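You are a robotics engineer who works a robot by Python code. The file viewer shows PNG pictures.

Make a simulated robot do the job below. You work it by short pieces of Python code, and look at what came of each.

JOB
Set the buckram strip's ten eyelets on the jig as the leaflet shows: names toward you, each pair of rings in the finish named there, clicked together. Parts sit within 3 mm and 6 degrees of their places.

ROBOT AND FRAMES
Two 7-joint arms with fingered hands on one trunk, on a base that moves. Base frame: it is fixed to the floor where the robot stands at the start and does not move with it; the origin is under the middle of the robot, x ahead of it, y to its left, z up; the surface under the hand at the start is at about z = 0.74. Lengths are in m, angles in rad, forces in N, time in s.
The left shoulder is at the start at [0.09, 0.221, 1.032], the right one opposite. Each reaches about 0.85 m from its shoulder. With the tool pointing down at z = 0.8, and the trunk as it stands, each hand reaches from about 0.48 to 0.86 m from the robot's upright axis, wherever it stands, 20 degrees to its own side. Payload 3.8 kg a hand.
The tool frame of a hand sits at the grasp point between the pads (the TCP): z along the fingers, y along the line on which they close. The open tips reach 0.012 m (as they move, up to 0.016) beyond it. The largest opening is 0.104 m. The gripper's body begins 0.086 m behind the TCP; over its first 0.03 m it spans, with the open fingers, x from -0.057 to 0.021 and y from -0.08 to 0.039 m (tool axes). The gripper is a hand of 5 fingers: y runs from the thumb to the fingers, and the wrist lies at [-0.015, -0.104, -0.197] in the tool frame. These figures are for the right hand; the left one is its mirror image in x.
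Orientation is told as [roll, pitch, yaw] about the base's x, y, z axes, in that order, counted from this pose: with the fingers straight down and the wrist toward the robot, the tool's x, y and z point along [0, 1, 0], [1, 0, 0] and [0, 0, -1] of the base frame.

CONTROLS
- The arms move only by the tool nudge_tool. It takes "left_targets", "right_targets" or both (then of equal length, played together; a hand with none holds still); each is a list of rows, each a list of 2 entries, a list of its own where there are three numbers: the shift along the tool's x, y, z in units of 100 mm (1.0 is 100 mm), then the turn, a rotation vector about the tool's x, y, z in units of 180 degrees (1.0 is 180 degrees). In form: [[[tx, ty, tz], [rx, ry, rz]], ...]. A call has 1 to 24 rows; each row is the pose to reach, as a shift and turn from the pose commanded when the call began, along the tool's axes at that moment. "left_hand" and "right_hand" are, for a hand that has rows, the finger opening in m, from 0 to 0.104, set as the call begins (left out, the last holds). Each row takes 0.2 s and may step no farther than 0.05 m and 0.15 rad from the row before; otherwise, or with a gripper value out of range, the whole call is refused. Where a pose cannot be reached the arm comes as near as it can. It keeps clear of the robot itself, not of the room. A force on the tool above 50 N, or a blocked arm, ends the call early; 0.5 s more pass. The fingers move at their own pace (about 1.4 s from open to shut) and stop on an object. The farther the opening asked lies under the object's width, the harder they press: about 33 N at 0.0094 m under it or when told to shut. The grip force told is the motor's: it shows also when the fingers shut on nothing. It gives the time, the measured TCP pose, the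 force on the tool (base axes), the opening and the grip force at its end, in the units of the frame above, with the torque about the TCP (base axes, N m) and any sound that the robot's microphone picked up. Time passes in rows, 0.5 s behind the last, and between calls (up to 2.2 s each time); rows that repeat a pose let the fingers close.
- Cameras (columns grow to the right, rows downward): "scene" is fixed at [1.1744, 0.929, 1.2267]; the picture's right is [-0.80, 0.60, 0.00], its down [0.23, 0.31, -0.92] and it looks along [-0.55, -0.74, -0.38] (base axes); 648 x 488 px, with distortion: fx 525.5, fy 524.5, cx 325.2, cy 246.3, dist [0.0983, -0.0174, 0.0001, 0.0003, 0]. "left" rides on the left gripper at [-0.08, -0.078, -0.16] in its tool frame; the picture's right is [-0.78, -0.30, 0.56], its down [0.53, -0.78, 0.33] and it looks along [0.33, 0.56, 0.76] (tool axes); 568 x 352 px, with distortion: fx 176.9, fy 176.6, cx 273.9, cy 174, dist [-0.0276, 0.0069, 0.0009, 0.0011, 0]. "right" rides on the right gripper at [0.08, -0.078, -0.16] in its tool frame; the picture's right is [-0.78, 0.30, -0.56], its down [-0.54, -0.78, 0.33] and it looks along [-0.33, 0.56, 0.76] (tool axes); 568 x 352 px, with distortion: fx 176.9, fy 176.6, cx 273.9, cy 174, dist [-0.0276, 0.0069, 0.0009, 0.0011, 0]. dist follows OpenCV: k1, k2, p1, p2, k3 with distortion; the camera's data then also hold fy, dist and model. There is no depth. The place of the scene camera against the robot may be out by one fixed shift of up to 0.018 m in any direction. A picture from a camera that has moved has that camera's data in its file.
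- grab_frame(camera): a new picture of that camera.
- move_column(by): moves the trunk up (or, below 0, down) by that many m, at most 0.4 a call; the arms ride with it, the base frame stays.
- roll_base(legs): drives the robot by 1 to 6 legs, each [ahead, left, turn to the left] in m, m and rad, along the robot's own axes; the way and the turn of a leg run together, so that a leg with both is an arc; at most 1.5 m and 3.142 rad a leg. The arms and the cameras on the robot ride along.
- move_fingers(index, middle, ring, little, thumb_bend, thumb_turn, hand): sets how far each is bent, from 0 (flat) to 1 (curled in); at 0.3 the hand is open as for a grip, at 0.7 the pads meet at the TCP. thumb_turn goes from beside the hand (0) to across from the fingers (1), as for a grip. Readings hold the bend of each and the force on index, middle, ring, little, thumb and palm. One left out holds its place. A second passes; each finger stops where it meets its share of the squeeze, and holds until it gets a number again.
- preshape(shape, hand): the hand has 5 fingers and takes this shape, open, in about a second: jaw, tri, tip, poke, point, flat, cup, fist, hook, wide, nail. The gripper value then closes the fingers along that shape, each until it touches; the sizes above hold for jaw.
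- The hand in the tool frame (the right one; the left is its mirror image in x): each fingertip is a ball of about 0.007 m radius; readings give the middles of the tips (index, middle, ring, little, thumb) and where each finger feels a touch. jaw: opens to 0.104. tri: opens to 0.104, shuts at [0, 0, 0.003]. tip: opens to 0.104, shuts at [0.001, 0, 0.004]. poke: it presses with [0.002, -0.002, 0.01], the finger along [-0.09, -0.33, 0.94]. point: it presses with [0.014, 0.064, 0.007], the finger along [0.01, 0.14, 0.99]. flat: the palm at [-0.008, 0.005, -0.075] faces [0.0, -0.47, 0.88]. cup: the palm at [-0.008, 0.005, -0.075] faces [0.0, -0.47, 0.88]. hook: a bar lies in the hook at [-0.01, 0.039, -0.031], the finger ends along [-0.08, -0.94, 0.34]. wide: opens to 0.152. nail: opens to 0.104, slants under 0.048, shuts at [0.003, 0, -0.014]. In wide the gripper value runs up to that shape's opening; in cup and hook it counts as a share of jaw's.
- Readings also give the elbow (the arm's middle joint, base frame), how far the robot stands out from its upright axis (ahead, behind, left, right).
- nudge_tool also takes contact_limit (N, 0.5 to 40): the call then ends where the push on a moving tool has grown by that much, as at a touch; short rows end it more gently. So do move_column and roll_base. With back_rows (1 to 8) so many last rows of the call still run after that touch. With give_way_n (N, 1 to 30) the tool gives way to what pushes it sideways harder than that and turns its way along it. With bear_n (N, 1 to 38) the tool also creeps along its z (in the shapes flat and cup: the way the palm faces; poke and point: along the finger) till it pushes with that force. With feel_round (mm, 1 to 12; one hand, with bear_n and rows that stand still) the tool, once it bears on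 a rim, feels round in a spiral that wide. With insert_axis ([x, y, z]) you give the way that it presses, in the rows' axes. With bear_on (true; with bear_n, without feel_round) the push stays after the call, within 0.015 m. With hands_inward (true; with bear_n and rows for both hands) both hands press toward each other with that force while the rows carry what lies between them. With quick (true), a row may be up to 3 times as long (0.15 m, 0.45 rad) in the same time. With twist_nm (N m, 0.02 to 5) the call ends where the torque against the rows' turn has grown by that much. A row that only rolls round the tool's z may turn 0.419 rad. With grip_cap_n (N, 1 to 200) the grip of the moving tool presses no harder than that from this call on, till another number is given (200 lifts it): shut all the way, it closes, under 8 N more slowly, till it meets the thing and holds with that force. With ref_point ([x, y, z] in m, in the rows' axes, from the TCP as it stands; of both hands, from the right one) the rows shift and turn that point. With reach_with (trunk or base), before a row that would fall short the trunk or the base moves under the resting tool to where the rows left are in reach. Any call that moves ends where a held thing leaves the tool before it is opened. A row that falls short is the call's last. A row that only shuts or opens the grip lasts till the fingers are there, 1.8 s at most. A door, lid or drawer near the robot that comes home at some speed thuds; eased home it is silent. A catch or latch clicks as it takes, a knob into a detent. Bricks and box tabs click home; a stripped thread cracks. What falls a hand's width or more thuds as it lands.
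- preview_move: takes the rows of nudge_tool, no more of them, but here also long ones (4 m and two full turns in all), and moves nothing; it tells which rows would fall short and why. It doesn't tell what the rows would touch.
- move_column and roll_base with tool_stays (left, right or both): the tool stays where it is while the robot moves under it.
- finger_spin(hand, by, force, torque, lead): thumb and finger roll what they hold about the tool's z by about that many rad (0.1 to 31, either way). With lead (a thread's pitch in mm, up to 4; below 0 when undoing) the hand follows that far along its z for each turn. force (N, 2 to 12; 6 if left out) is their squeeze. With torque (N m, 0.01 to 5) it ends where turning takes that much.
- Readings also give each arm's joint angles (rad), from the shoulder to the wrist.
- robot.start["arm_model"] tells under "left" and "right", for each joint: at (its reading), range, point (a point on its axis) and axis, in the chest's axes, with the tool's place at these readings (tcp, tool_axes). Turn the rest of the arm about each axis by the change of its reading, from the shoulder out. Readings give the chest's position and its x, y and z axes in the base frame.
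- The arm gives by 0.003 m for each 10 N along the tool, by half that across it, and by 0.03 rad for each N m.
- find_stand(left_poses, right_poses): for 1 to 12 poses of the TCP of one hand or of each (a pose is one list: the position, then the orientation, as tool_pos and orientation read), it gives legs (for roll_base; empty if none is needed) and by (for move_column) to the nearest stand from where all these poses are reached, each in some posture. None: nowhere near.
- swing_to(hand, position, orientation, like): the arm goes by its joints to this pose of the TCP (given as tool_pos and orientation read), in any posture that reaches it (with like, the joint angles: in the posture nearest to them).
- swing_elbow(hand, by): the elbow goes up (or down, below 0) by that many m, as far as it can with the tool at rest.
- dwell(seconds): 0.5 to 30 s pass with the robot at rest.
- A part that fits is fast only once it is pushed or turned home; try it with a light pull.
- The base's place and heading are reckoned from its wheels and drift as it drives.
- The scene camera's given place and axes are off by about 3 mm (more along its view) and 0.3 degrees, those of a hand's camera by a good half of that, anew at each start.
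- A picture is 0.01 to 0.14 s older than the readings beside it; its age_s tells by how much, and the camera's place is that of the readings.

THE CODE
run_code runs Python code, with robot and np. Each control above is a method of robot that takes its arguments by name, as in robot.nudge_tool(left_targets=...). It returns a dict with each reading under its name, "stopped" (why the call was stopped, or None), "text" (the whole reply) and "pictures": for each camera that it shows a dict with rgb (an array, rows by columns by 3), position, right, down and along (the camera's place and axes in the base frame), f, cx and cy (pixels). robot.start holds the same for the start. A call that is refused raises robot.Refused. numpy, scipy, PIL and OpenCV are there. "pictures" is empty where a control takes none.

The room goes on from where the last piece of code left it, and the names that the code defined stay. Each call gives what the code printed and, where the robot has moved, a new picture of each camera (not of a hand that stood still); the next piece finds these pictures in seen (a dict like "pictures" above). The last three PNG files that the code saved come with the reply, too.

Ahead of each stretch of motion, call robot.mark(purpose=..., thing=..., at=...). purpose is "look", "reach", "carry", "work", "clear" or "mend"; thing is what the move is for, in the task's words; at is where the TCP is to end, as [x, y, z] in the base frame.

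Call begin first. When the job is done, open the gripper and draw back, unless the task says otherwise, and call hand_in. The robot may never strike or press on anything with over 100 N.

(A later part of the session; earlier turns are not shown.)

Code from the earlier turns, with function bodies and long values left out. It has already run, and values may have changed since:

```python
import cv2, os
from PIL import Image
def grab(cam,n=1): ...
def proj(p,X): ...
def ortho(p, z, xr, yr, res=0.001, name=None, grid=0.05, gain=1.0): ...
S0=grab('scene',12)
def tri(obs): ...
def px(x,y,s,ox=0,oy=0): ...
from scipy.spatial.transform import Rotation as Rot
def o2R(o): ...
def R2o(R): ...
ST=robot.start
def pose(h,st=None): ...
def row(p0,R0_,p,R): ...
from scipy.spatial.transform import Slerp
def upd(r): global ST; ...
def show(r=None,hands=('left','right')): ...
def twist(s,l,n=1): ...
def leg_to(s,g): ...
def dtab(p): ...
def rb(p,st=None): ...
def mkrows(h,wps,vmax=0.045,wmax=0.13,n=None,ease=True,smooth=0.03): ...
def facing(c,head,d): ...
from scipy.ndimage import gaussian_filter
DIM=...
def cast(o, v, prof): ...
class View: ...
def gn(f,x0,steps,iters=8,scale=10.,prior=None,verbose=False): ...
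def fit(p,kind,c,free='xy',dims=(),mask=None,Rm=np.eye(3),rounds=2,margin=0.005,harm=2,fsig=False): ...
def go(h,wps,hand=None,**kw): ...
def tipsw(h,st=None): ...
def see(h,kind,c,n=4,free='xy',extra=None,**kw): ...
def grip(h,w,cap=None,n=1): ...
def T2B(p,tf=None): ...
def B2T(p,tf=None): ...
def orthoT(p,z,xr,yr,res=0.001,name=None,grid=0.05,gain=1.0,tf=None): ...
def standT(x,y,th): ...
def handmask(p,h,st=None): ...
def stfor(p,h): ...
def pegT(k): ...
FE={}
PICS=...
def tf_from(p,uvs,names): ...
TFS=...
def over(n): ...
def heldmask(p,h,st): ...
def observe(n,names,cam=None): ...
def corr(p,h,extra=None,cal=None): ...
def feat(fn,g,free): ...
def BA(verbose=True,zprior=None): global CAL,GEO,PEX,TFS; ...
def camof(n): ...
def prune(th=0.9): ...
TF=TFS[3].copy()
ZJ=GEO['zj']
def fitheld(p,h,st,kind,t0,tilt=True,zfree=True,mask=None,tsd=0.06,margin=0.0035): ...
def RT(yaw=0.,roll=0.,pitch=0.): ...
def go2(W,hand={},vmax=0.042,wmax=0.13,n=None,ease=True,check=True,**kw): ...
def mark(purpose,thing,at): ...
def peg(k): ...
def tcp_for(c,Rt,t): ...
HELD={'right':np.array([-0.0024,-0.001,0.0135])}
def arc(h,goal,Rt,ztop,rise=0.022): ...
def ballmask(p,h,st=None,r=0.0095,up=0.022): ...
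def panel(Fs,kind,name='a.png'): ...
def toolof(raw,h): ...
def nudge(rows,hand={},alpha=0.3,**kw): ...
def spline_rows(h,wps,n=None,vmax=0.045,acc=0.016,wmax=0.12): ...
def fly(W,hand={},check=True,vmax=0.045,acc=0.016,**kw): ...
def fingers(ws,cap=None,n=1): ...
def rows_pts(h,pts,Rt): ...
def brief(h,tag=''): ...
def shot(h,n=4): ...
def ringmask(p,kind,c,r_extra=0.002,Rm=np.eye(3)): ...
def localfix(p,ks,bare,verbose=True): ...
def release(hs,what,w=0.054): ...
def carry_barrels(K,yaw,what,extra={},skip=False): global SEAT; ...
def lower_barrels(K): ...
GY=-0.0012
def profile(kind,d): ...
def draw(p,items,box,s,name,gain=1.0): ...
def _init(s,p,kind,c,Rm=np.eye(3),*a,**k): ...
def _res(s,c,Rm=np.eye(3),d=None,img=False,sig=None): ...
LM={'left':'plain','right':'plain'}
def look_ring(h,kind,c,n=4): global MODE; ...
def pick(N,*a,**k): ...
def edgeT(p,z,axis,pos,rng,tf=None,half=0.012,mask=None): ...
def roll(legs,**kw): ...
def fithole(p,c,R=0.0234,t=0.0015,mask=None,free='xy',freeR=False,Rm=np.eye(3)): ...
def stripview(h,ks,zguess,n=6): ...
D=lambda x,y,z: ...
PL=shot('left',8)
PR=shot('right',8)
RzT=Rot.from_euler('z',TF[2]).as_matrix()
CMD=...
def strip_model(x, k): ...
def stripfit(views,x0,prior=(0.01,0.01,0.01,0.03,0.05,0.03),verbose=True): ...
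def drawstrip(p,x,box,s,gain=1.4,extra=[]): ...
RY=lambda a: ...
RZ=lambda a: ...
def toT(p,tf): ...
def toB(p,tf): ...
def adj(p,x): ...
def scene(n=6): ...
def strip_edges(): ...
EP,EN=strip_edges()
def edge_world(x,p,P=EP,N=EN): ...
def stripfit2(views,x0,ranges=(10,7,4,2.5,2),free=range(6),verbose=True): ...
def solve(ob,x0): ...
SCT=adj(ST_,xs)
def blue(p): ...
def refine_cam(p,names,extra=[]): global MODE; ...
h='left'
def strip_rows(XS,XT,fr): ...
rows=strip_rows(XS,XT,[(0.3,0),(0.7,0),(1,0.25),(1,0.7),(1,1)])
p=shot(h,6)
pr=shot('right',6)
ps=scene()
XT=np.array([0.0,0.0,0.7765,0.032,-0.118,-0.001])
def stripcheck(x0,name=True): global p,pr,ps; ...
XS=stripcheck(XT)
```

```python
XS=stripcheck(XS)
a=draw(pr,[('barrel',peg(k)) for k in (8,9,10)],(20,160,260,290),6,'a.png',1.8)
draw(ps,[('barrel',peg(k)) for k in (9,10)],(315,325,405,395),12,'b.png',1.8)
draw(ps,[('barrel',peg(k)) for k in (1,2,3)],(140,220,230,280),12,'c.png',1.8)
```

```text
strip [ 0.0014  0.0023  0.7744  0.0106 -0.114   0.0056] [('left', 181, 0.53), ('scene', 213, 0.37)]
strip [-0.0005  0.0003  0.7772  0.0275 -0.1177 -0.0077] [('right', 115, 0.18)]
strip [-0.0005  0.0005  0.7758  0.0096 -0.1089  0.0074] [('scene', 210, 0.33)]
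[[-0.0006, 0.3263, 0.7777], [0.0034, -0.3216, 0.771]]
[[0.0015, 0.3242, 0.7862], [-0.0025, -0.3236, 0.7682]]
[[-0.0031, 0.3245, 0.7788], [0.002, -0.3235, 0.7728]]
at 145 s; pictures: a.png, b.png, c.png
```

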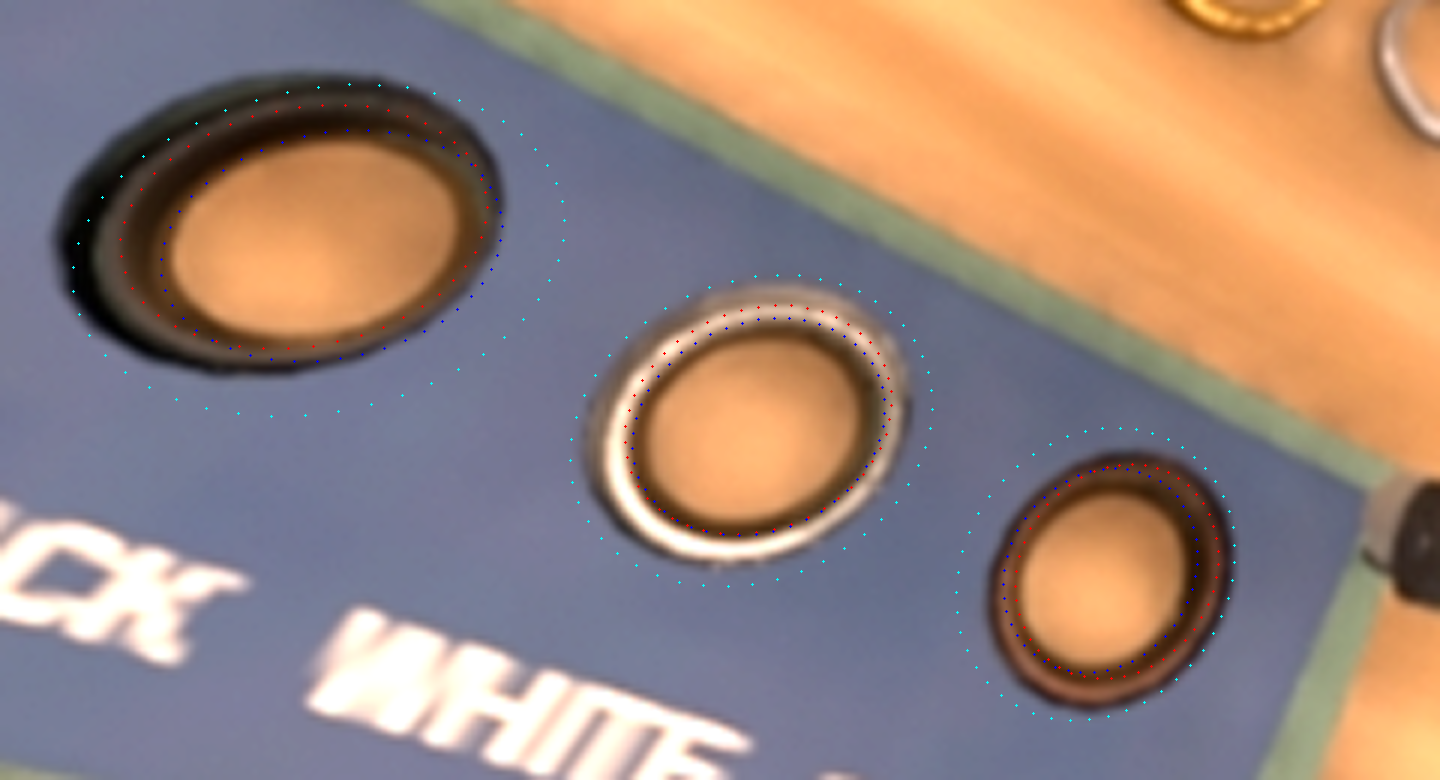

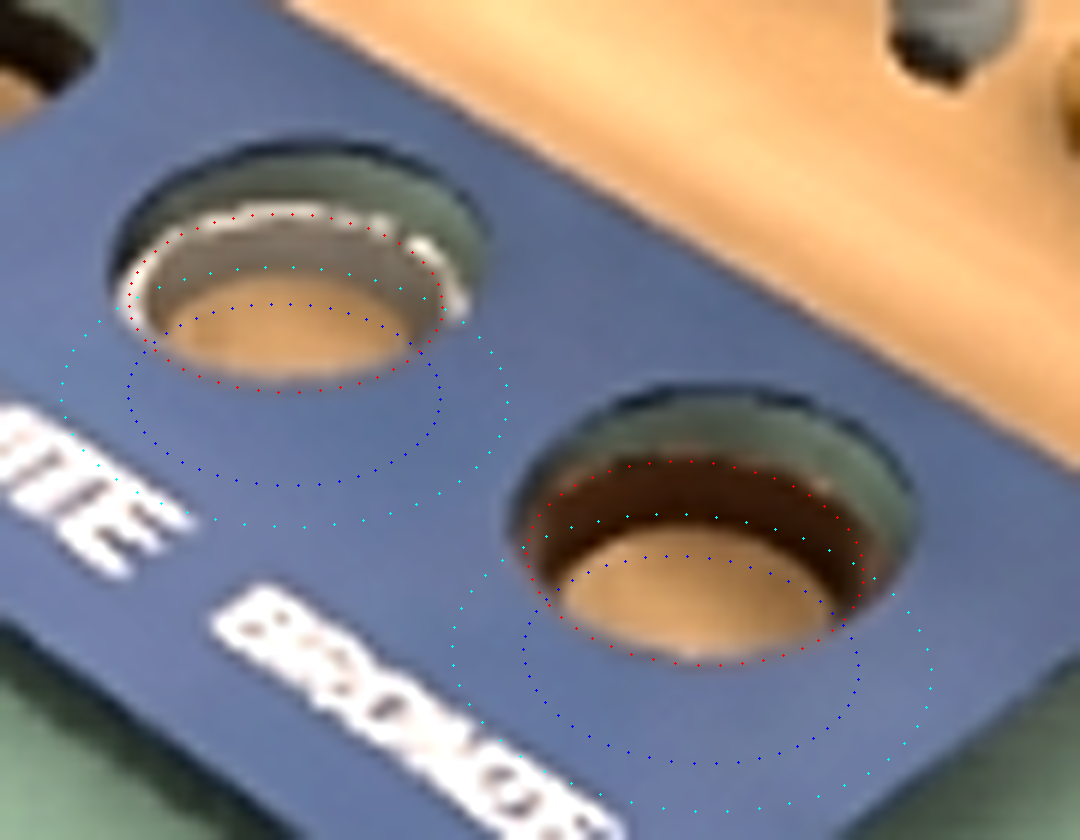

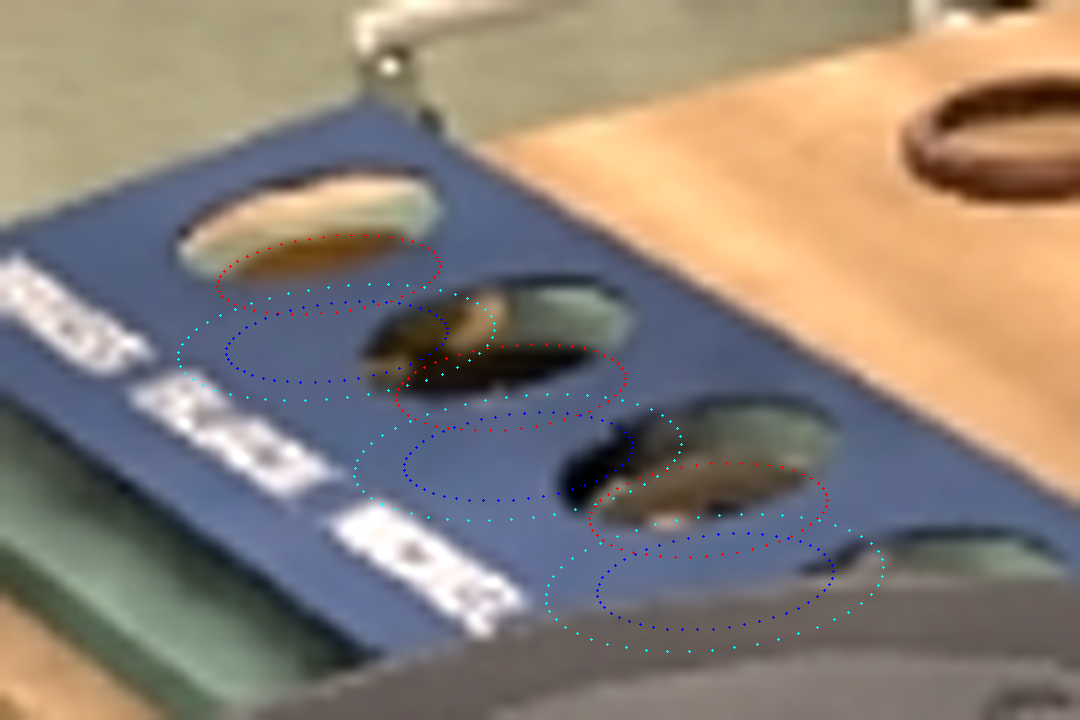

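```python
XS=np.array([-0.0004,0.0006,0.7757,0.0096,-0.109,0.0072]); XT=np.array([-0.0003,0.0003,0.7757,0.02,-0.109,0.0])
nudge({h:strip_rows(XS,XT,[(0.6,1),(1,1)])}); brief(h); print(ST['left_fingertips'])
XS=stripcheck(XT)
a=draw(pr,[],(20,160,260,290),6,'a.png',1.8)
```

```text
t 145.5 left [0.8164, 0.161, 0.7793] F [-0.5, -1.7, 1.7] gap 0.0175 grip 10.4 ff [5.9, 10.6, 0.0, 0.1, 10.3, 0.0] elb z 0.8733
    | left_touch: [[-0.0117, 0.0122, 0.0086], [0.0107, 0.012, 0.0047], -, -, [0.0007, -0.0133, 0.0034]]
[[-0.0083, 0.0135, 0.0037], [0.0085, 0.0135, 0.0029], [0.0254, -0.0042, -0.0657], [0.0376, -0.0051, -0.0699], [0.001, -0.0201, 0.0029]]
strip [ 0.0016  0.0021  0.7751  0.0351 -0.0942 -0.0044] [('left', 181, 0.49), ('scene', 219, 0.42)]
strip [-0.0009  0.0001  0.7762  0.0382 -0.1186 -0.0125] [('right', 117, 0.21)]
strip [-0.0004  0.0006  0.7764  0.0346 -0.09   -0.0016] [('scene', 216, 0.36)]
[[0.0025, 0.3259, 0.7865], [0.0007, -0.3217, 0.7637]]
[[0.0024, 0.3239, 0.7888], [-0.0042, -0.3236, 0.7636]]
[[-0.0004, 0.3244, 0.7876], [-0.0004, -0.3232, 0.7652]]
at 146 s; pictures: scene, b.png, a.png
```

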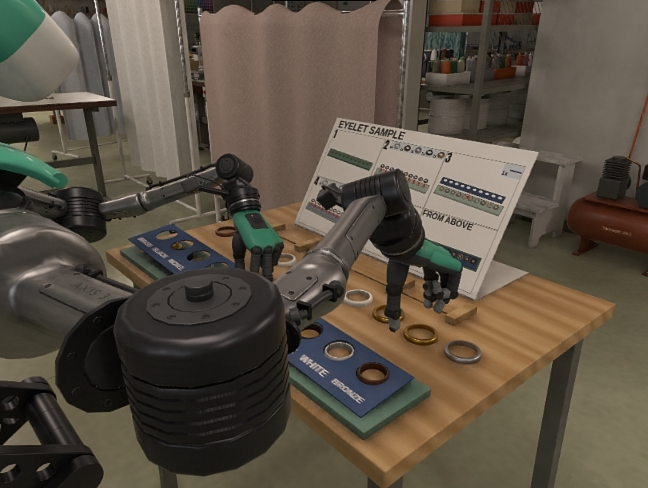

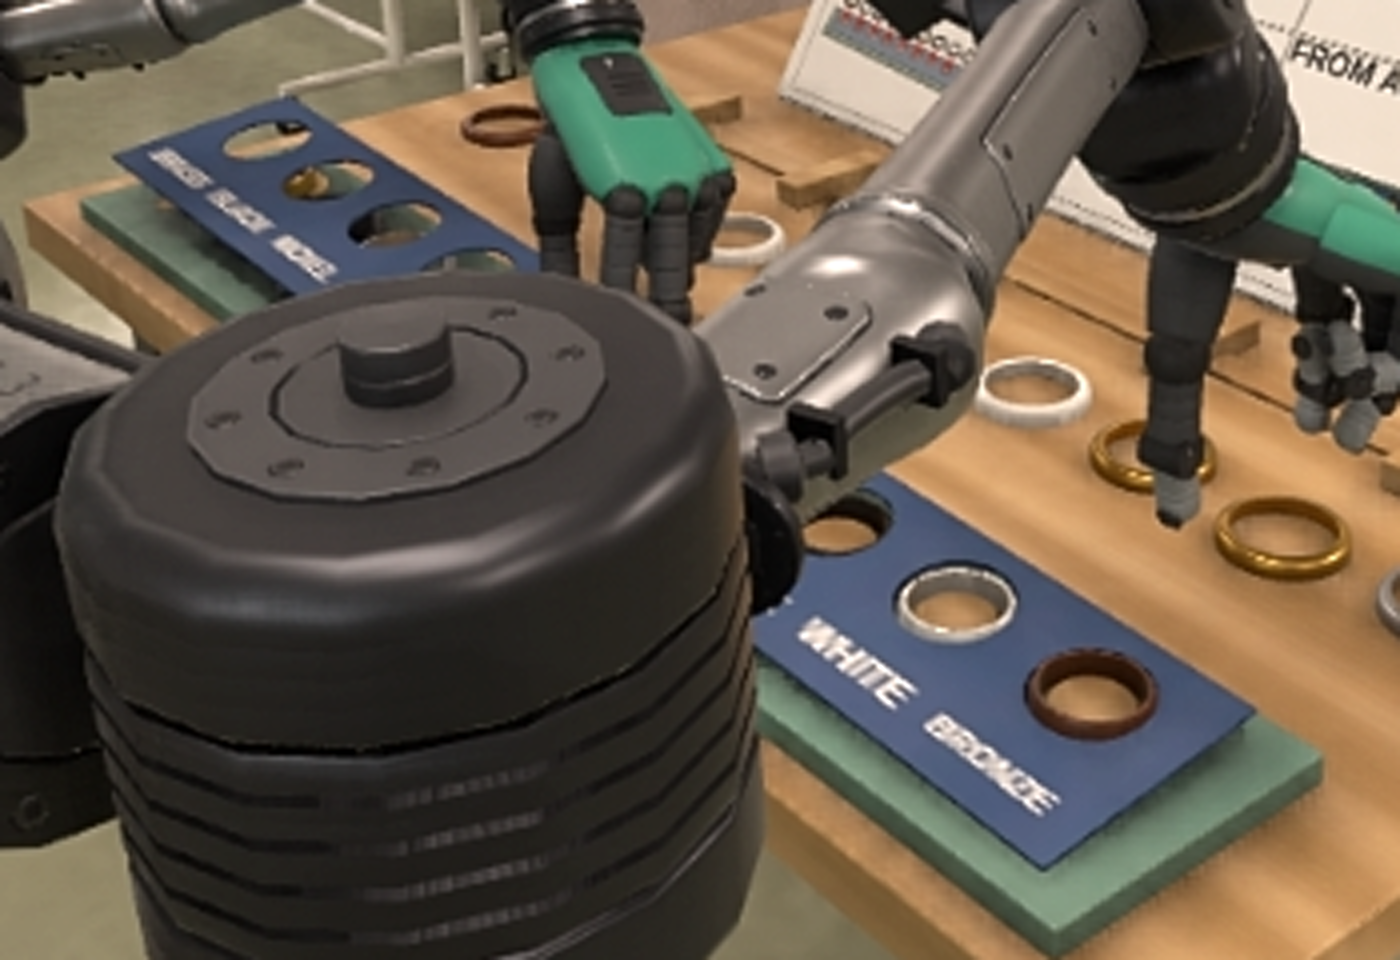

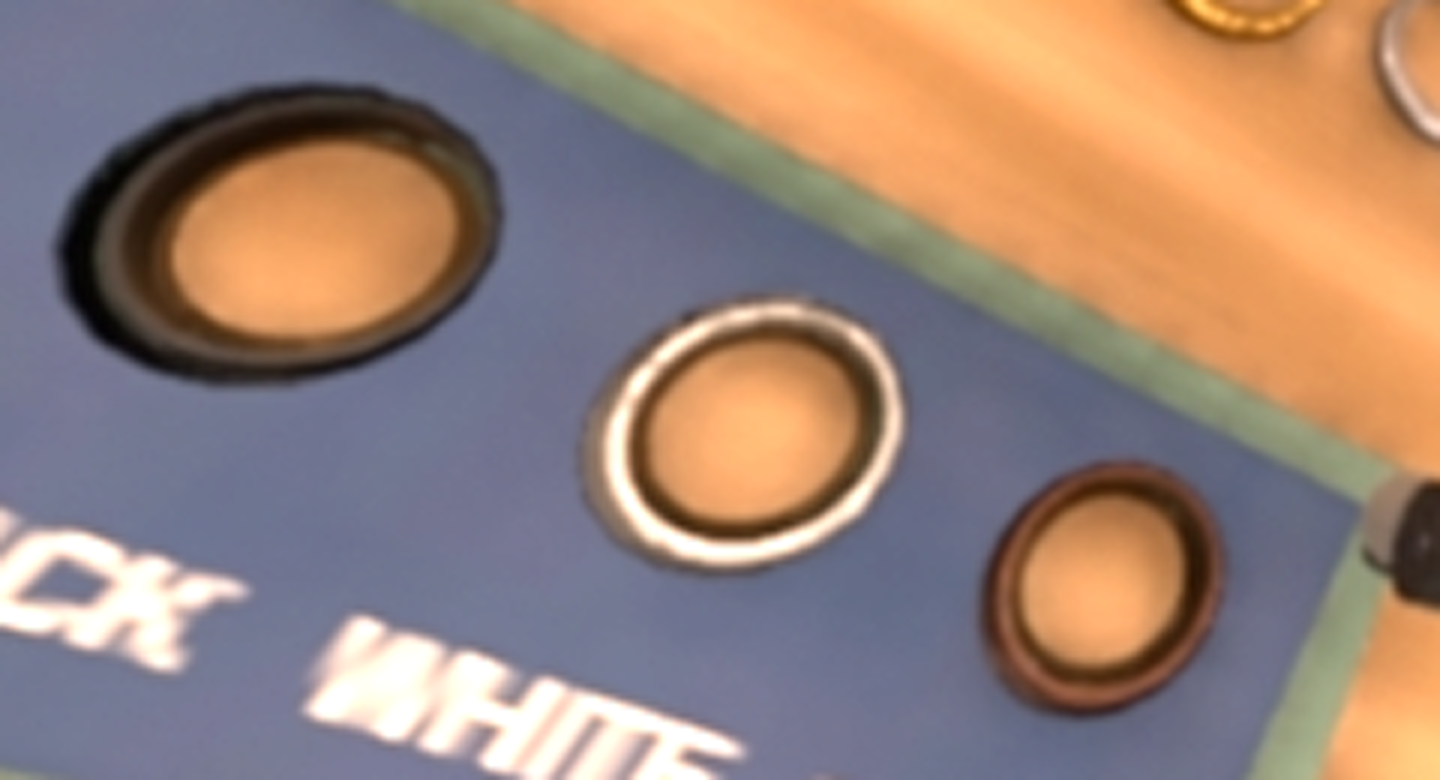

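```python
mark('clear','buckram strip, over the barrel rings',CMD['left'][0])
fingers({'left':0.05},n=1); brief('left')
XS=stripcheck(np.array([0,0,0.7595,0,0,0.]))
```

```text
t 147.1 left [0.8168, 0.1622, 0.7789] F [0.4, 0.1, 0.8] gap 0.0507 grip 0.1 ff [0.0, 0.0, 0.1, 0.0, 0.0, 0.0] elb z 0.8706
    | left_mean force: [-0.18, -0.7, 1.14]
strip [ 0.0047  0.002   0.7578 -0.0034  0.0038 -0.0051] [('left', 161, 0.39), ('scene', 129, 0.17)]
strip [ 0.0028  0.0021  0.7586  0.0024  0.0897 -0.0084] [('right', 106, 0.19)]
strip [ 0.0005 -0.0023  0.762  -0.0043  0.0113 -0.005 ] [('scene', 130, 0.15)]
[[0.0064, 0.326, 0.7567], [0.0031, -0.322, 0.759]]
[[0.0055, 0.3261, 0.7593], [0.0001, -0.3219, 0.7579]]
[[0.0022, 0.3217, 0.7606], [-0.0011, -0.3262, 0.7634]]
at 147 s; pictures: scene, left, a.png, b.png
```

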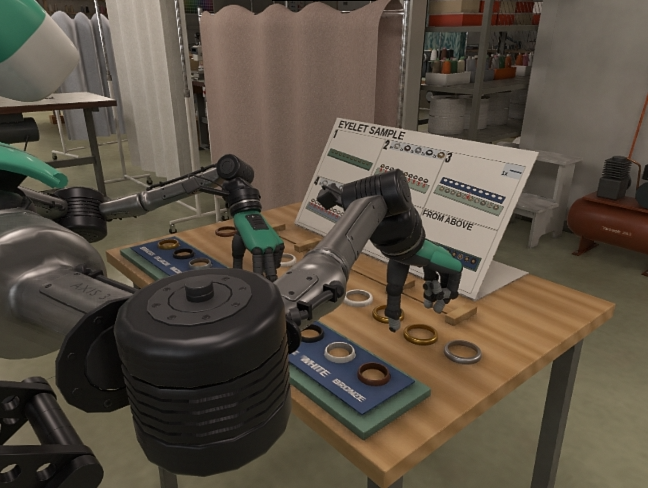

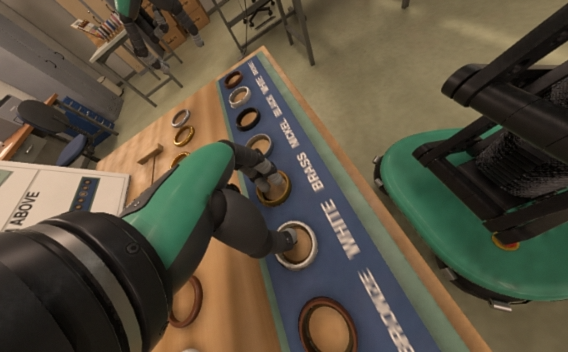

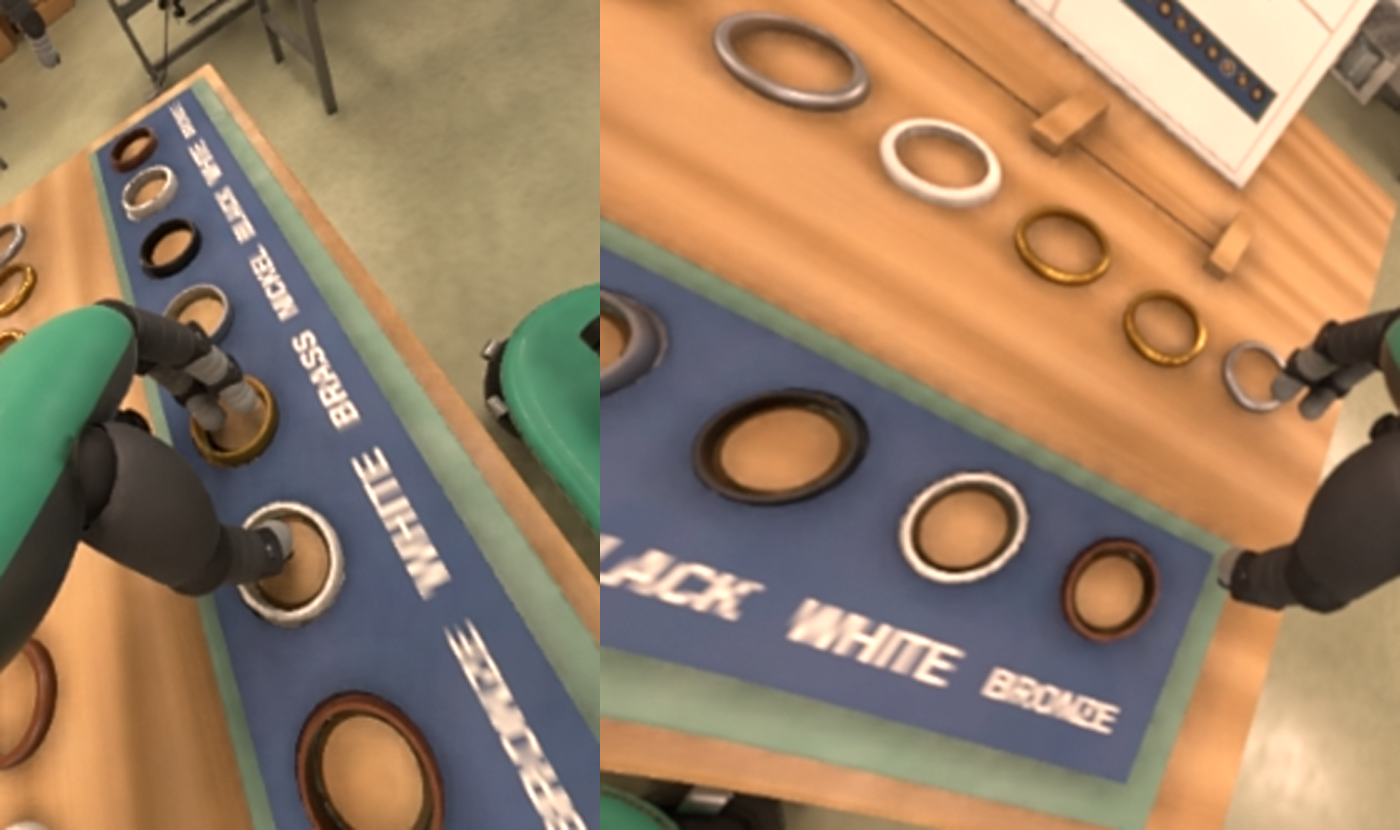

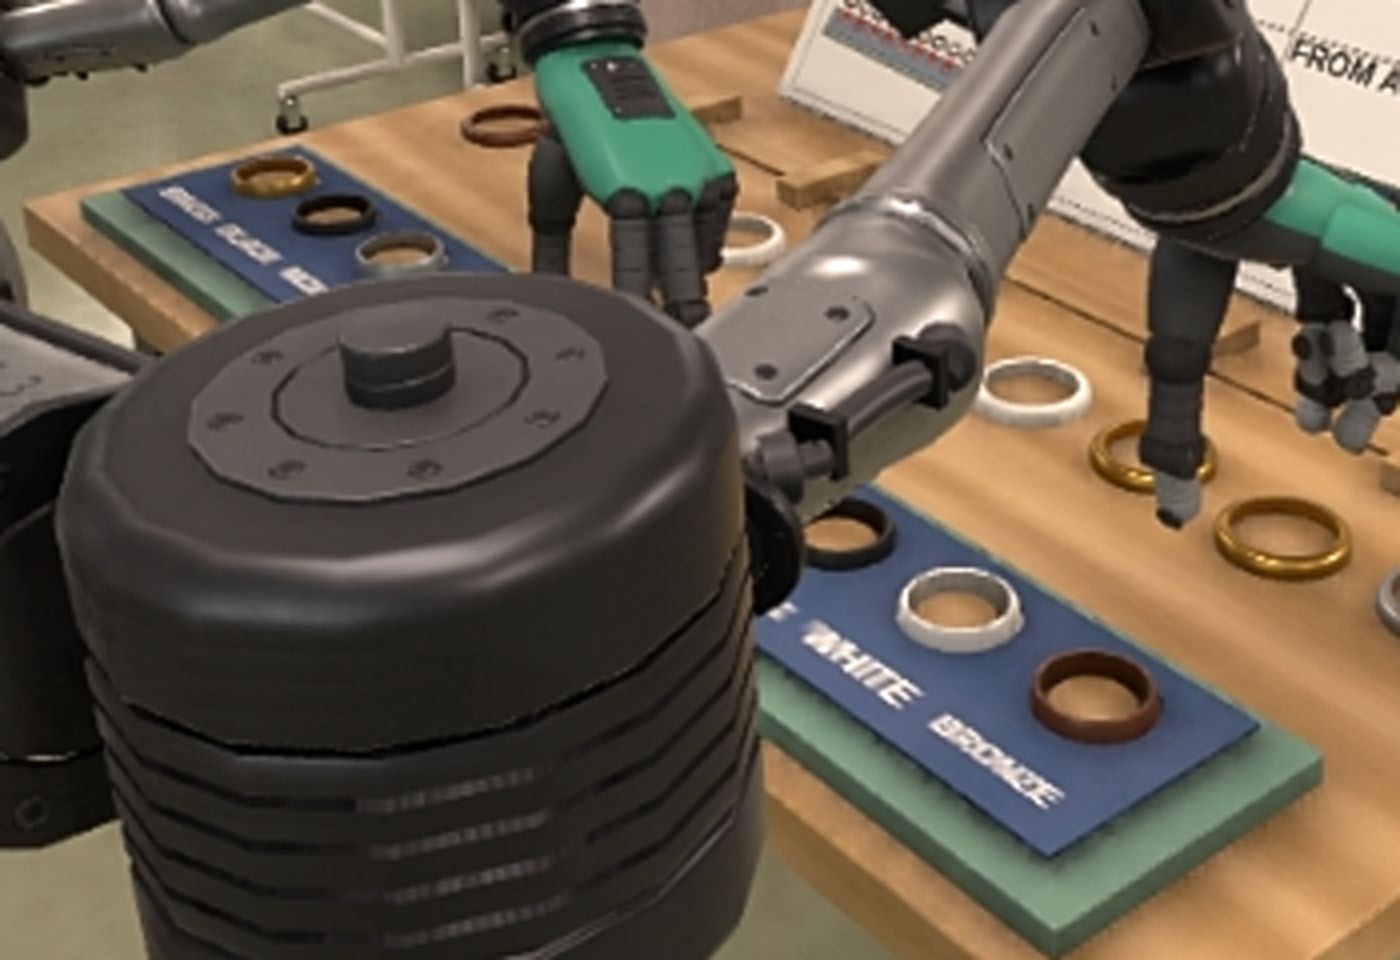

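```python
EPa,ENa=EP,EN; nO=73*2+20
def outerfit(views,x0,free=(0,1,5),**k):
    global EP,EN
    EP,EN=EPa[:nO],ENa[:nO]; edge_world.__defaults__=(EP,EN)
    try: return stripfit2(views,x0,(4,3,2),free,**k)
    finally: EP,EN=EPa,ENa; edge_world.__defaults__=(EP,EN)
# check the outline's sizes against the holes on the first scene picture (strip on its rack)
q=toB(SCT,TF); q['rgb']=S0['rgb']; q['f32']=S0['f32']; q['h']='scene'; q['m']=np.zeros((488,648),bool)
x=stripfit2([q],[0.2828,-0.0008,0.7588,0,0,-0.0017],(4,3,2),(0,1,5)); outerfit([q],x)
for z in (0.7585,0.7595,0.7605):
    print(z); outerfit([ps],[0,0,z,0,0,0]); outerfit([pr],[0,0,z,0,0,0])
outerfit([ps],[0,0,0.7595,0,0,0],range(6))
for n in ('c_bronzeL','c_whiteR','c_brassM','c_brassR','c_nickelR','c_nickelM'):
    o=[n]
    for v in (ps,pr,p):
        MODE='orth' if ('white' in n or 'nickel' in n) else 'plain'; V=View(v,'cap',T2B(FE[n][1]),mask=v['m'])
        if V.ok and V.frac>0.75:
            F=fit(v,'cap',T2B(FE[n][1]),margin=0.004,mask=v['m']); o.append((v['h'],((B2T(F['c'])-FE[n][1])*1000)[:2].round(1).tolist()))
    print(o)
MODE='plain'
Image.fromarray(drawstrip(ps,np.array([0,0,0.7595,0,0,0]),(110,215,440,430),4.4)).save('a.png')
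```

```text
strip [ 0.2813 -0.0009  0.7588  0.      0.     -0.0004] [('scene', 335, 0.24)]
strip [ 0.2804  0.0002  0.7588  0.      0.     -0.0002] [('scene', 147, 0.11)]
0.7585
strip [ 0.004   0.0021  0.7585  0.      0.     -0.0013] [('scene', 76, 0.08)]
strip [ 0.0017  0.0011  0.7585  0.      0.     -0.0078] [('right', 55, 0.13)]
0.7595
strip [ 0.0031  0.0012  0.7595  0.      0.     -0.0013] [('scene', 78, 0.11)]
strip [ 0.0013  0.0015  0.7595  0.      0.     -0.0059] [('right', 54, 0.19)]
0.7605
strip [ 0.0022  0.0004  0.7605  0.      0.     -0.0015] [('scene', 78, 0.17)]
strip [ 0.0007  0.002   0.7605  0.      0.     -0.0034] [('right', 54, 0.31)]
strip [ 0.0022 -0.0005  0.7602 -0.0033  0.008  -0.0041] [('scene', 77, 0.08)]
['c_bronzeL', ('scene', [-0.9, 0.2])]
['c_whiteR', ('scene', [1.2, 0.4]), ('right', [-0.2, -0.3])]
['c_brassM', ('scene', [1.7, -0.2]), ('right', [0.1, -0.4])]
['c_brassR', ('scene', [1.0, 1.7]), ('right', [-0.0, -0.3]), ('left', [-0.7, 2.4])]
['c_nickelR', ('scene', [-0.0, 0.0]), ('right', [-0.8, -1.4]), ('left', [0.4, 2.1])]
['c_nickelM', ('scene', [8.4, -11.2]), ('right', [1.0, -2.5])]
at 147 s; pictures: a.png
```

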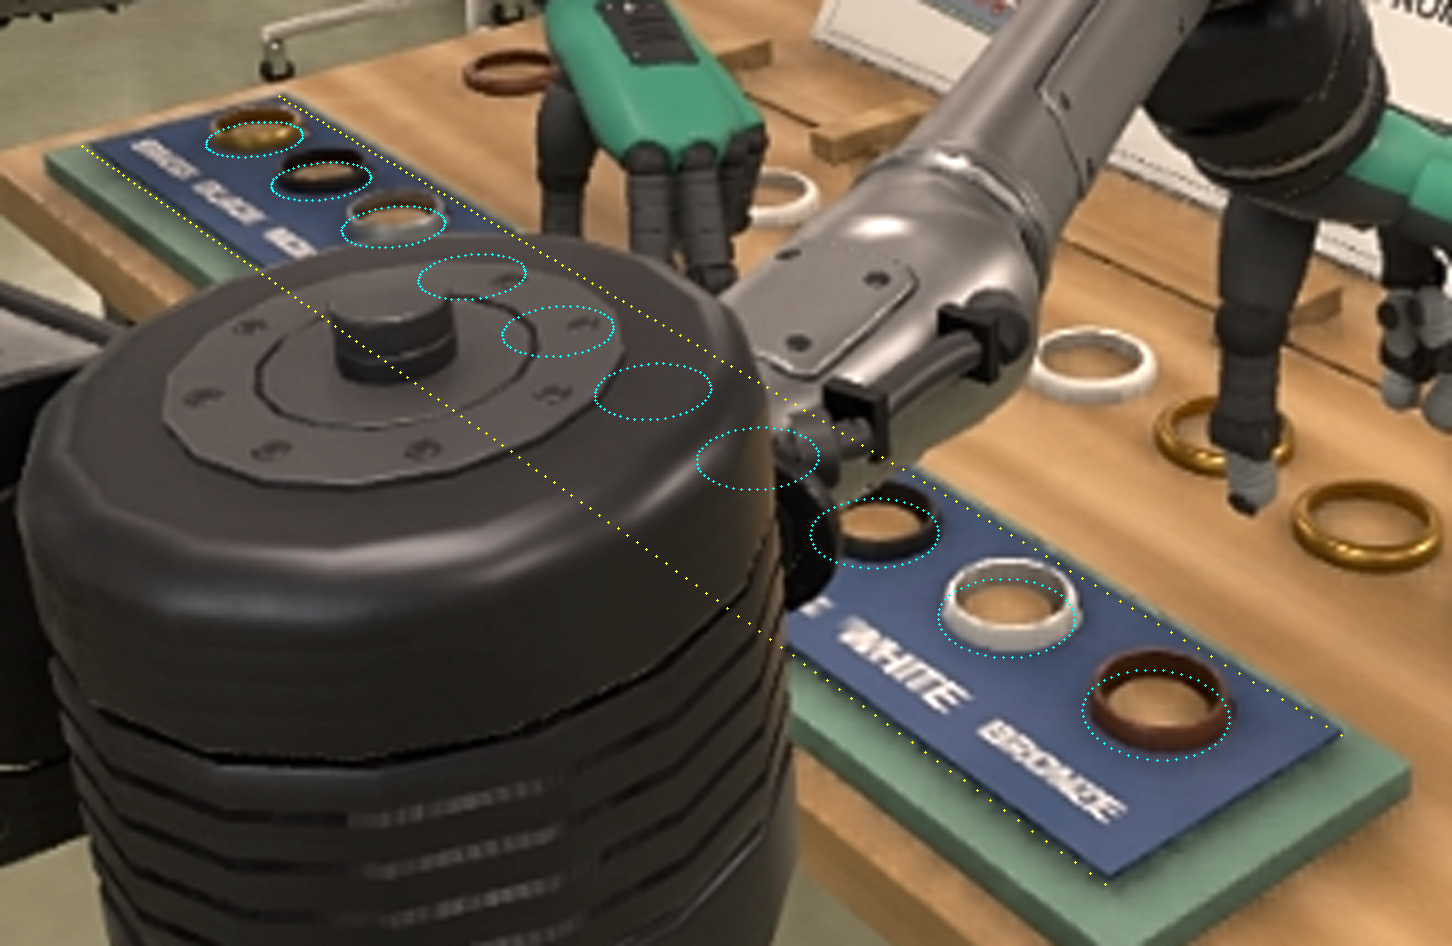

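```python
def edge2(p,z,axis,pos,rng,chan,tf=None,half=0.005,mask=None):
    out=[]
    for s in rng:
        u=np.linspace(pos-half,pos+half,51); pts=np.zeros((51,7,3)); pts[...,axis]=u[:,None]; pts[...,1-axis]=s+np.linspace(-0.005,0.005,7)[None]; pts[...,2]=z
        uv=proj(p,T2B(pts,tf)).astype(np.float32); H,W=p['rgb'].shape[:2]
        if uv.min()<2 or uv[...,0].max()>W-3 or uv[...,1].max()>H-3: continue
        if mask is not None and mask[np.round(uv[...,1]).astype(int),np.round(uv[...,0]).astype(int)].any(): continue
        v=cv2.remap(p['f32'].astype(np.float32),uv[...,0],uv[...,1],cv2.INTER_LINEAR).mean(1)
        b={'bg':(v[:,2]-v[:,1])/(v.sum(1)+20),'gr':(v[:,1]-v[:,0])/(v.sum(1)+20)}[chan]
        g=np.abs(np.gradient(gaussian_filter(b,1.5))); i=g.argmax(); w=np.where(g>0.5*g[i],g,0)*(np.abs(np.arange(51)-i)<9)
        out.append((s,(w@u)/w.sum()))
    return np.array(out)
def med(e): return (round(float(np.median(e[:,1]))*1000,1),len(e)) if len(e) else None
ys=np.arange(-0.34,0.35,0.02)
for n in ('L9','R9','L8'):
    q=camof(n); tf=TFS[PICS[n][2]]; hh=PICS[n][1]; m=handmask(q,hh,stfor(PICS[n][0],hh))
    print(n,'jig back',med(edge2(q,ZJ,0,0.051,ys,'gr',tf,mask=m)),'front',med(edge2(q,ZJ,0,-0.085,ys,'gr',tf,mask=m)))
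for q,nm in ((PL,'PL'),(PR,'PR')): pass
for q,nm,yy in ((p,'left now',np.arange(-0.2,0.16,0.02)),(pr,'right now',np.arange(-0.34,-0.1,0.02))):
    print(nm,B2T(q['position']),'jig back',med(edge2(q,ZJ,0,0.051,yy,'gr',mask=q['m'])),'jig front',med(edge2(q,ZJ,0,-0.085,yy,'gr',mask=q['m'])),
      'strip back',med(edge2(q,0.760,0,0.039,yy,'bg',mask=q['m'])),'strip front',med(edge2(q,0.759,0,-0.068,yy,'bg',mask=q['m'])))
q=pr; xs=np.arange(-0.06,0.03,0.015)
print('right end: jig',med(edge2(q,ZJ,1,-0.39,xs,'gr',mask=q['m'])),'strip',med(edge2(q,0.760,1,-0.371,xs,'bg',mask=q['m'])))
print('on rack, left cam: holes at 0.2819 front 0.2122 back 0.3189; right cam: holes 0.2815 front 0.2117 back 0.318')
```

```text
L9 jig back (49.2, 22) front (-84.7, 16)
R9 jig back (49.0, 17) front (-85.9, 15)
L8 jig back (49.2, 35) front (-85.2, 35)
left now [-0.0443  0.0771  0.9484] jig back (50.7, 5) jig front (-82.0, 17) strip back (39.0, 6) strip front (-65.4, 17)
right now [-0.0203 -0.2646  1.0102] jig back (47.7, 12) jig front (-86.3, 6) strip back (36.3, 12) strip front (-70.2, 8)
right end: jig (-388.0, 5) strip (-369.1, 6)
on rack, left cam: holes at 0.2819 front 0.2122 back 0.3189; right cam: holes 0.2815 front 0.2117 back 0.318
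at 147 s; pictures: none, as the robot has not moved
```

```python
h='left'; CMD[h]=((pose(h)[0]+CMD[h][0])/2,Rot.from_matrix([pose(h)[1],toolof(grab(h),h)[1]]).mean().as_matrix())
cC=T2B(FE['c_nickelM'][1]); q0,Rq=CMD[h]
mark('reach','nickel cap ring',cC+[0,0,0.0112])
sl=Slerp([0,1],Rot.from_matrix([Rq,RT(-0.15)]))
nudge({h:rows_pts(h,[q0+[0,0,0.008],q0+[0,0,0.02]],Rq)})
fly({h:[(q0+D(0.02,0,0.032),sl(0.12).as_matrix()),(cC+D(-0.02,0,0.06),sl(0.95).as_matrix()),(tcp_for(cC,RT(-0.15),[0,GY,0.03]),RT(-0.15))]},hand={h:0.068})
LM[h]='orth'; F=look_ring(h,'cap',cC); print((F['c']-cC)*1000,F['t'],F['e']); panel({h:F},'cap'); show(hands=[h]); print(ST['left_fingertips'],B2T(ST['left_elbow']))
```

```text
[0.3686 1.9417 0.    ] [-0.0023 -0.001   0.0307] 4.380950454424462
t 151.5 stopped None base [1.3062, 0.2135, -3.019]
  left [0.643, 0.1727, 0.7715] [0.004, 0.002, 3.121] F [-0.7, 0.4, 0.0] gap 0.0691 grip 0.0 elbow [0.9864, -0.0602, 0.9006] q [1.347, 0.133, -1.012, 1.306, 0.478, -1.377, 0.771]
[[-0.0091, 0.04, 0.0045], [0.0086, 0.0411, 0.0047], [0.0254, -0.0069, -0.0562], [0.036, -0.0087, -0.0627], [-0.0002, -0.0425, 0.0027]] [-0.1379  0.239   0.9006]
at 151 s; pictures: scene, left, a.png
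```

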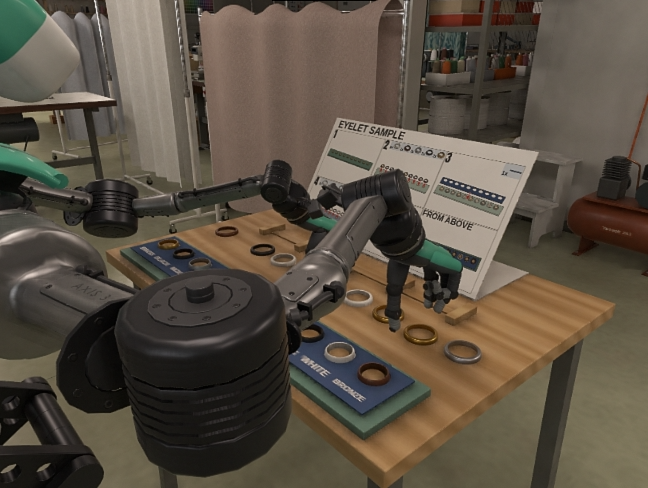

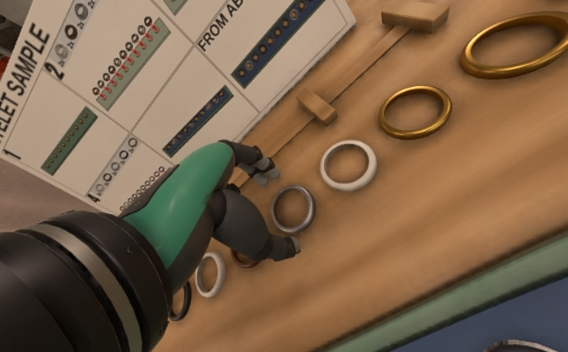

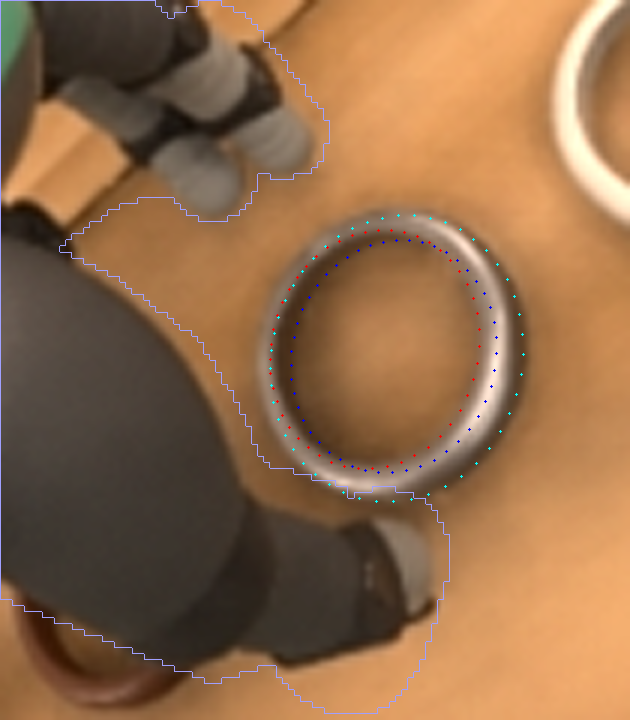

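```python
def down_cap(Fs,yaw,gz=0.0110):
    rows={}
    for h,F in Fs.items():
        tg=tcp_for(F['c'],RT(yaw[h]),[0,GY,0])+(CMD[h][0]-F['p']['tool'][0])*[1,1,0]
        rows[h]=rows_pts(h,[tg+[0,0,gz+z] for z in (0.0135,0.0085,0.004,0.0015,0.0)],RT(yaw[h]))
    nudge(rows,contact_limit=2.5)
yaw={'left':-0.15}
down_cap({h:F},yaw); brief(h)
F2=look_ring(h,'cap',F['c']); print(F2['t'],F2['e'])
assert np.linalg.norm(F2['t'][:2]-[0,GY])<0.004
fingers({h:0.0},cap=10,n=3); brief(h); print(ST['left_fingertips'])
F3=look_ring(h,'cap',F2['c']); print(F3['t'],F3['e']); panel({h:F3},'cap'); HELD[h]=F3['t']
```

```text
t 152.8 left [0.6424, 0.1755, 0.7516] F [0.8, 0.6, 0.7] gap 0.069 grip 0.1 ff [0.0, 0.7, 0.0, 0.0, 0.1, 0.1] elb z 0.8904
    | left_touch: [-, [0.0113, 0.0407, 0.0116], -, -, -]
[ 0.     -0.0016  0.011 ] 3.996948715285181
 t 154.8 left [0.6423, 0.1754, 0.7515] F [-0.5, -0.4, 2.4] gap 0.0482 grip 5.2 ff [3.5, 1.7, 0.1, 0.1, 5.2, 0.1] elb z 0.8904
    | left_mean force: [0.09, 0.07, 1.04]
    | left_touch: [[-0.009, 0.0254, 0.007], [0.0068, 0.023, 0.0063], -, -, [-0.0009, -0.0306, 0.0066]]
[[-0.0083, 0.0292, 0.0045], [0.0091, 0.0283, 0.0027], [0.0251, -0.0065, -0.0599], [0.0362, -0.0072, -0.0663], [-0.0007, -0.036, 0.0025]]
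[ 0.0023 -0.0037  0.0109] 4.070853839705313
at 155 s; pictures: scene, left, a.png
```

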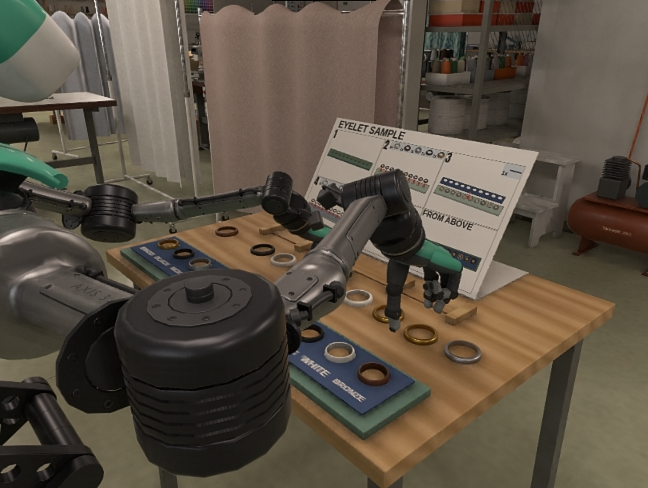

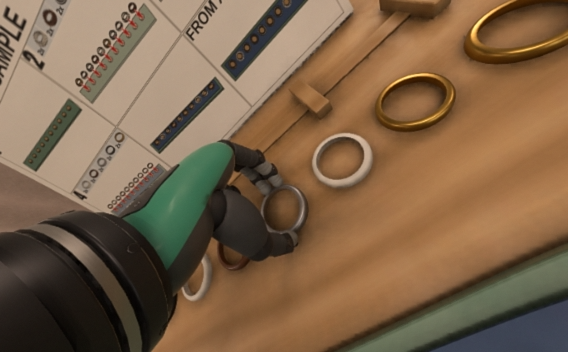

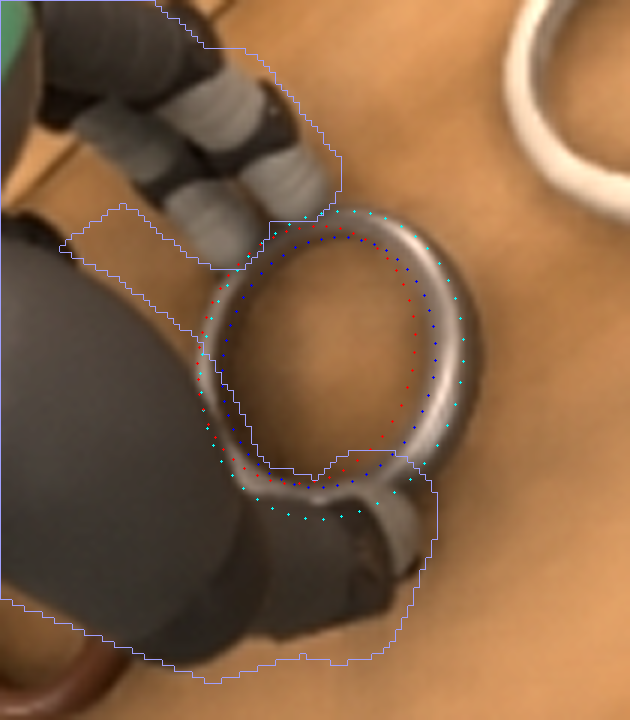

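```python
def fit2(p,kind,c,mask,margin=0.004,starts=((0,0),),ao=False):
    """plain and colour residuals together, with a stiff background"""
    global MODE
    c=np.array(c,float); best=None
    for rnd in range(2):
        MODE='orth'; V1=View(p,kind,c,mask=mask,margin=margin+0.001); MODE='plain'; V2=View(p,kind,c,mask=mask,margin=margin+0.001)
        def f(x):
            cc=np.r_[x,c[2]]; prof=profile(kind,DIM[kind]); idx,X=cast(V2.o-cc,V2.v,prof)
            r=np.hypot(X[:,0],X[:,1])+1e-9; ca=X[:,0]/r; sa=X[:,1]/r; out=(idx<0)&(r>0.9*prof[0][0]); ins=(idx<0)&~out
            e=np.exp(-np.abs(r-prof[0][0])/0.005)
            cb=[out*1.,out*X[:,0]*30,out*X[:,1]*30,out*e,ins*1.,ins*X[:,0]*30,ins*X[:,1]*30,ins*(r*40)**2]; cr=[]
            for k in range(len(prof)-1):
                m=idx==k; cr+=[m*1.,m*ca,m*sa]
            B=np.stack(cb+cr,-1).astype(np.float32).reshape(V2.shape[0]//V2.ss,V2.ss,V2.shape[1]//V2.ss,V2.ss,-1).mean((1,3))
            B=gaussian_filter(B,(V2.sig,V2.sig,0),mode='nearest')[V2.m].astype(float)
            o=[]
            for Bk,Y in ((B,V2.Y.mean(1,keepdims=True)),(np.c_[B[:,0]+B[:,4],B[:,len(cb):]],V1.Y)):
                co=np.linalg.solve(Bk.T@Bk+0.02*np.eye(Bk.shape[1]),Bk.T@Y); o.append((Bk@co-Y).ravel())
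            return np.concatenate(o)
        cand=[c[:2]+np.array(s) for s in starts] if rnd==0 else [c[:2]]
        sc=[np.sum(np.sqrt(1+(f(x)/10)**2)) for x in cand]
        x,e=gn(f,cand[int(np.argmin(sc))],[0.0003]*2); c=np.r_[x,c[2]]
    return dict(c=c,e=e)
GRID=[(a*0.0015,b*0.0015) for a in (-2,-1,0,1,2) for b in (-2,-1,0,1,2)]
p=F3['p']; p0,R_=p['tool']; ims=[]
for MODE in ('plain','orth'):
    G=fit(p,'cap',p0+R_@[-0.001,-0.0045,0.0109],mask=p['m'],margin=0.004,rounds=3); print(MODE,R_.T@(G['c']-p0),G['e'])
G=fit2(p,'cap',F3['c'],p['m'],starts=GRID); print(R_.T@(G['c']-p0),G['e'])
MODE='plain'
draw(p,[('cap',G['c'])],(245,170,325,250),11,'a.png',1.5)
for Fx in (F,F2):
    q=Fx['p']; H_=fit2(q,'cap',Fx['c'],q['m'],starts=GRID); print((H_['c']-Fx['c'])*1000)
```

```text
plain [-0.     -0.0049  0.0109] 5.056436144760085
orth [ 0.0004 -0.0056  0.0109] 3.6737173346799925
[ 0.0009 -0.0063  0.0109] 4.149010578648646
[-0.1355  0.0207  0.    ]
[-0.0058  0.0106  0.    ]
at 155 s; pictures: a.png
```

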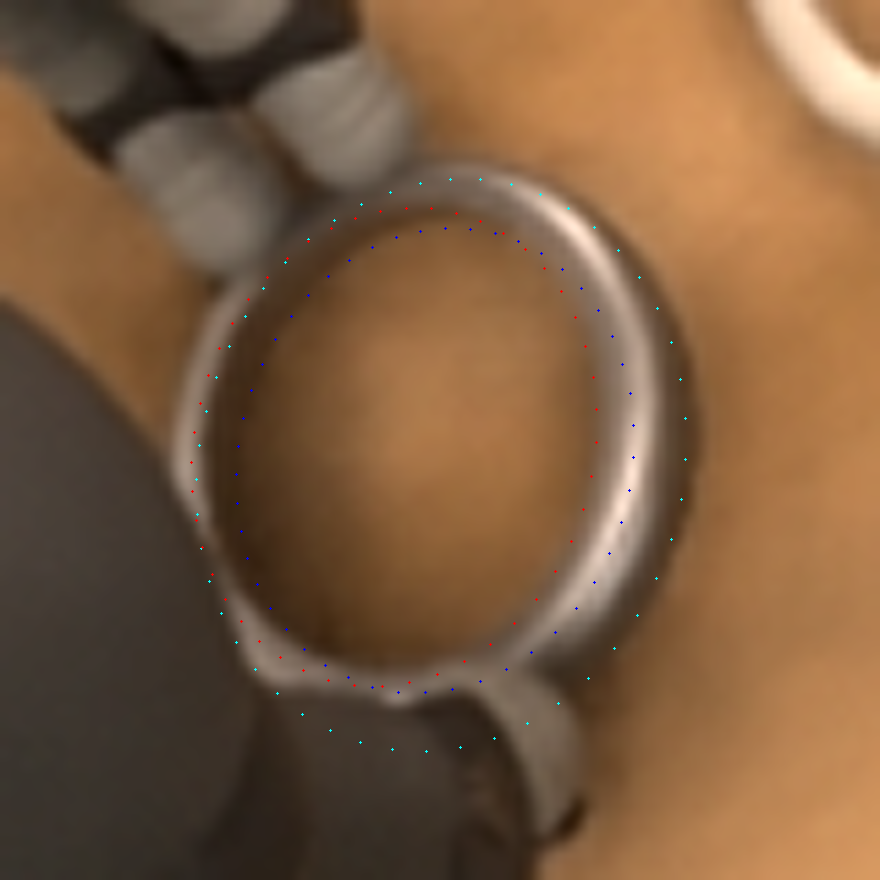

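```python
sc=scene(4)
Image.fromarray(cv2.resize(sc['rgb'],None,fx=2,fy=2,interpolation=cv2.INTER_CUBIC)).save('a.png')
pl=shot('left',4)
Image.fromarray(cv2.resize(pl['rgb'],None,fx=2.5,fy=2.5,interpolation=cv2.INTER_CUBIC)).save('b.png')
pr=shot('right',4)
Image.fromarray(cv2.resize(pr['rgb'],None,fx=2.5,fy=2.5,interpolation=cv2.INTER_CUBIC)).save('c.png')
```

```text
at 155 s; pictures: a.png, b.png, c.png
```

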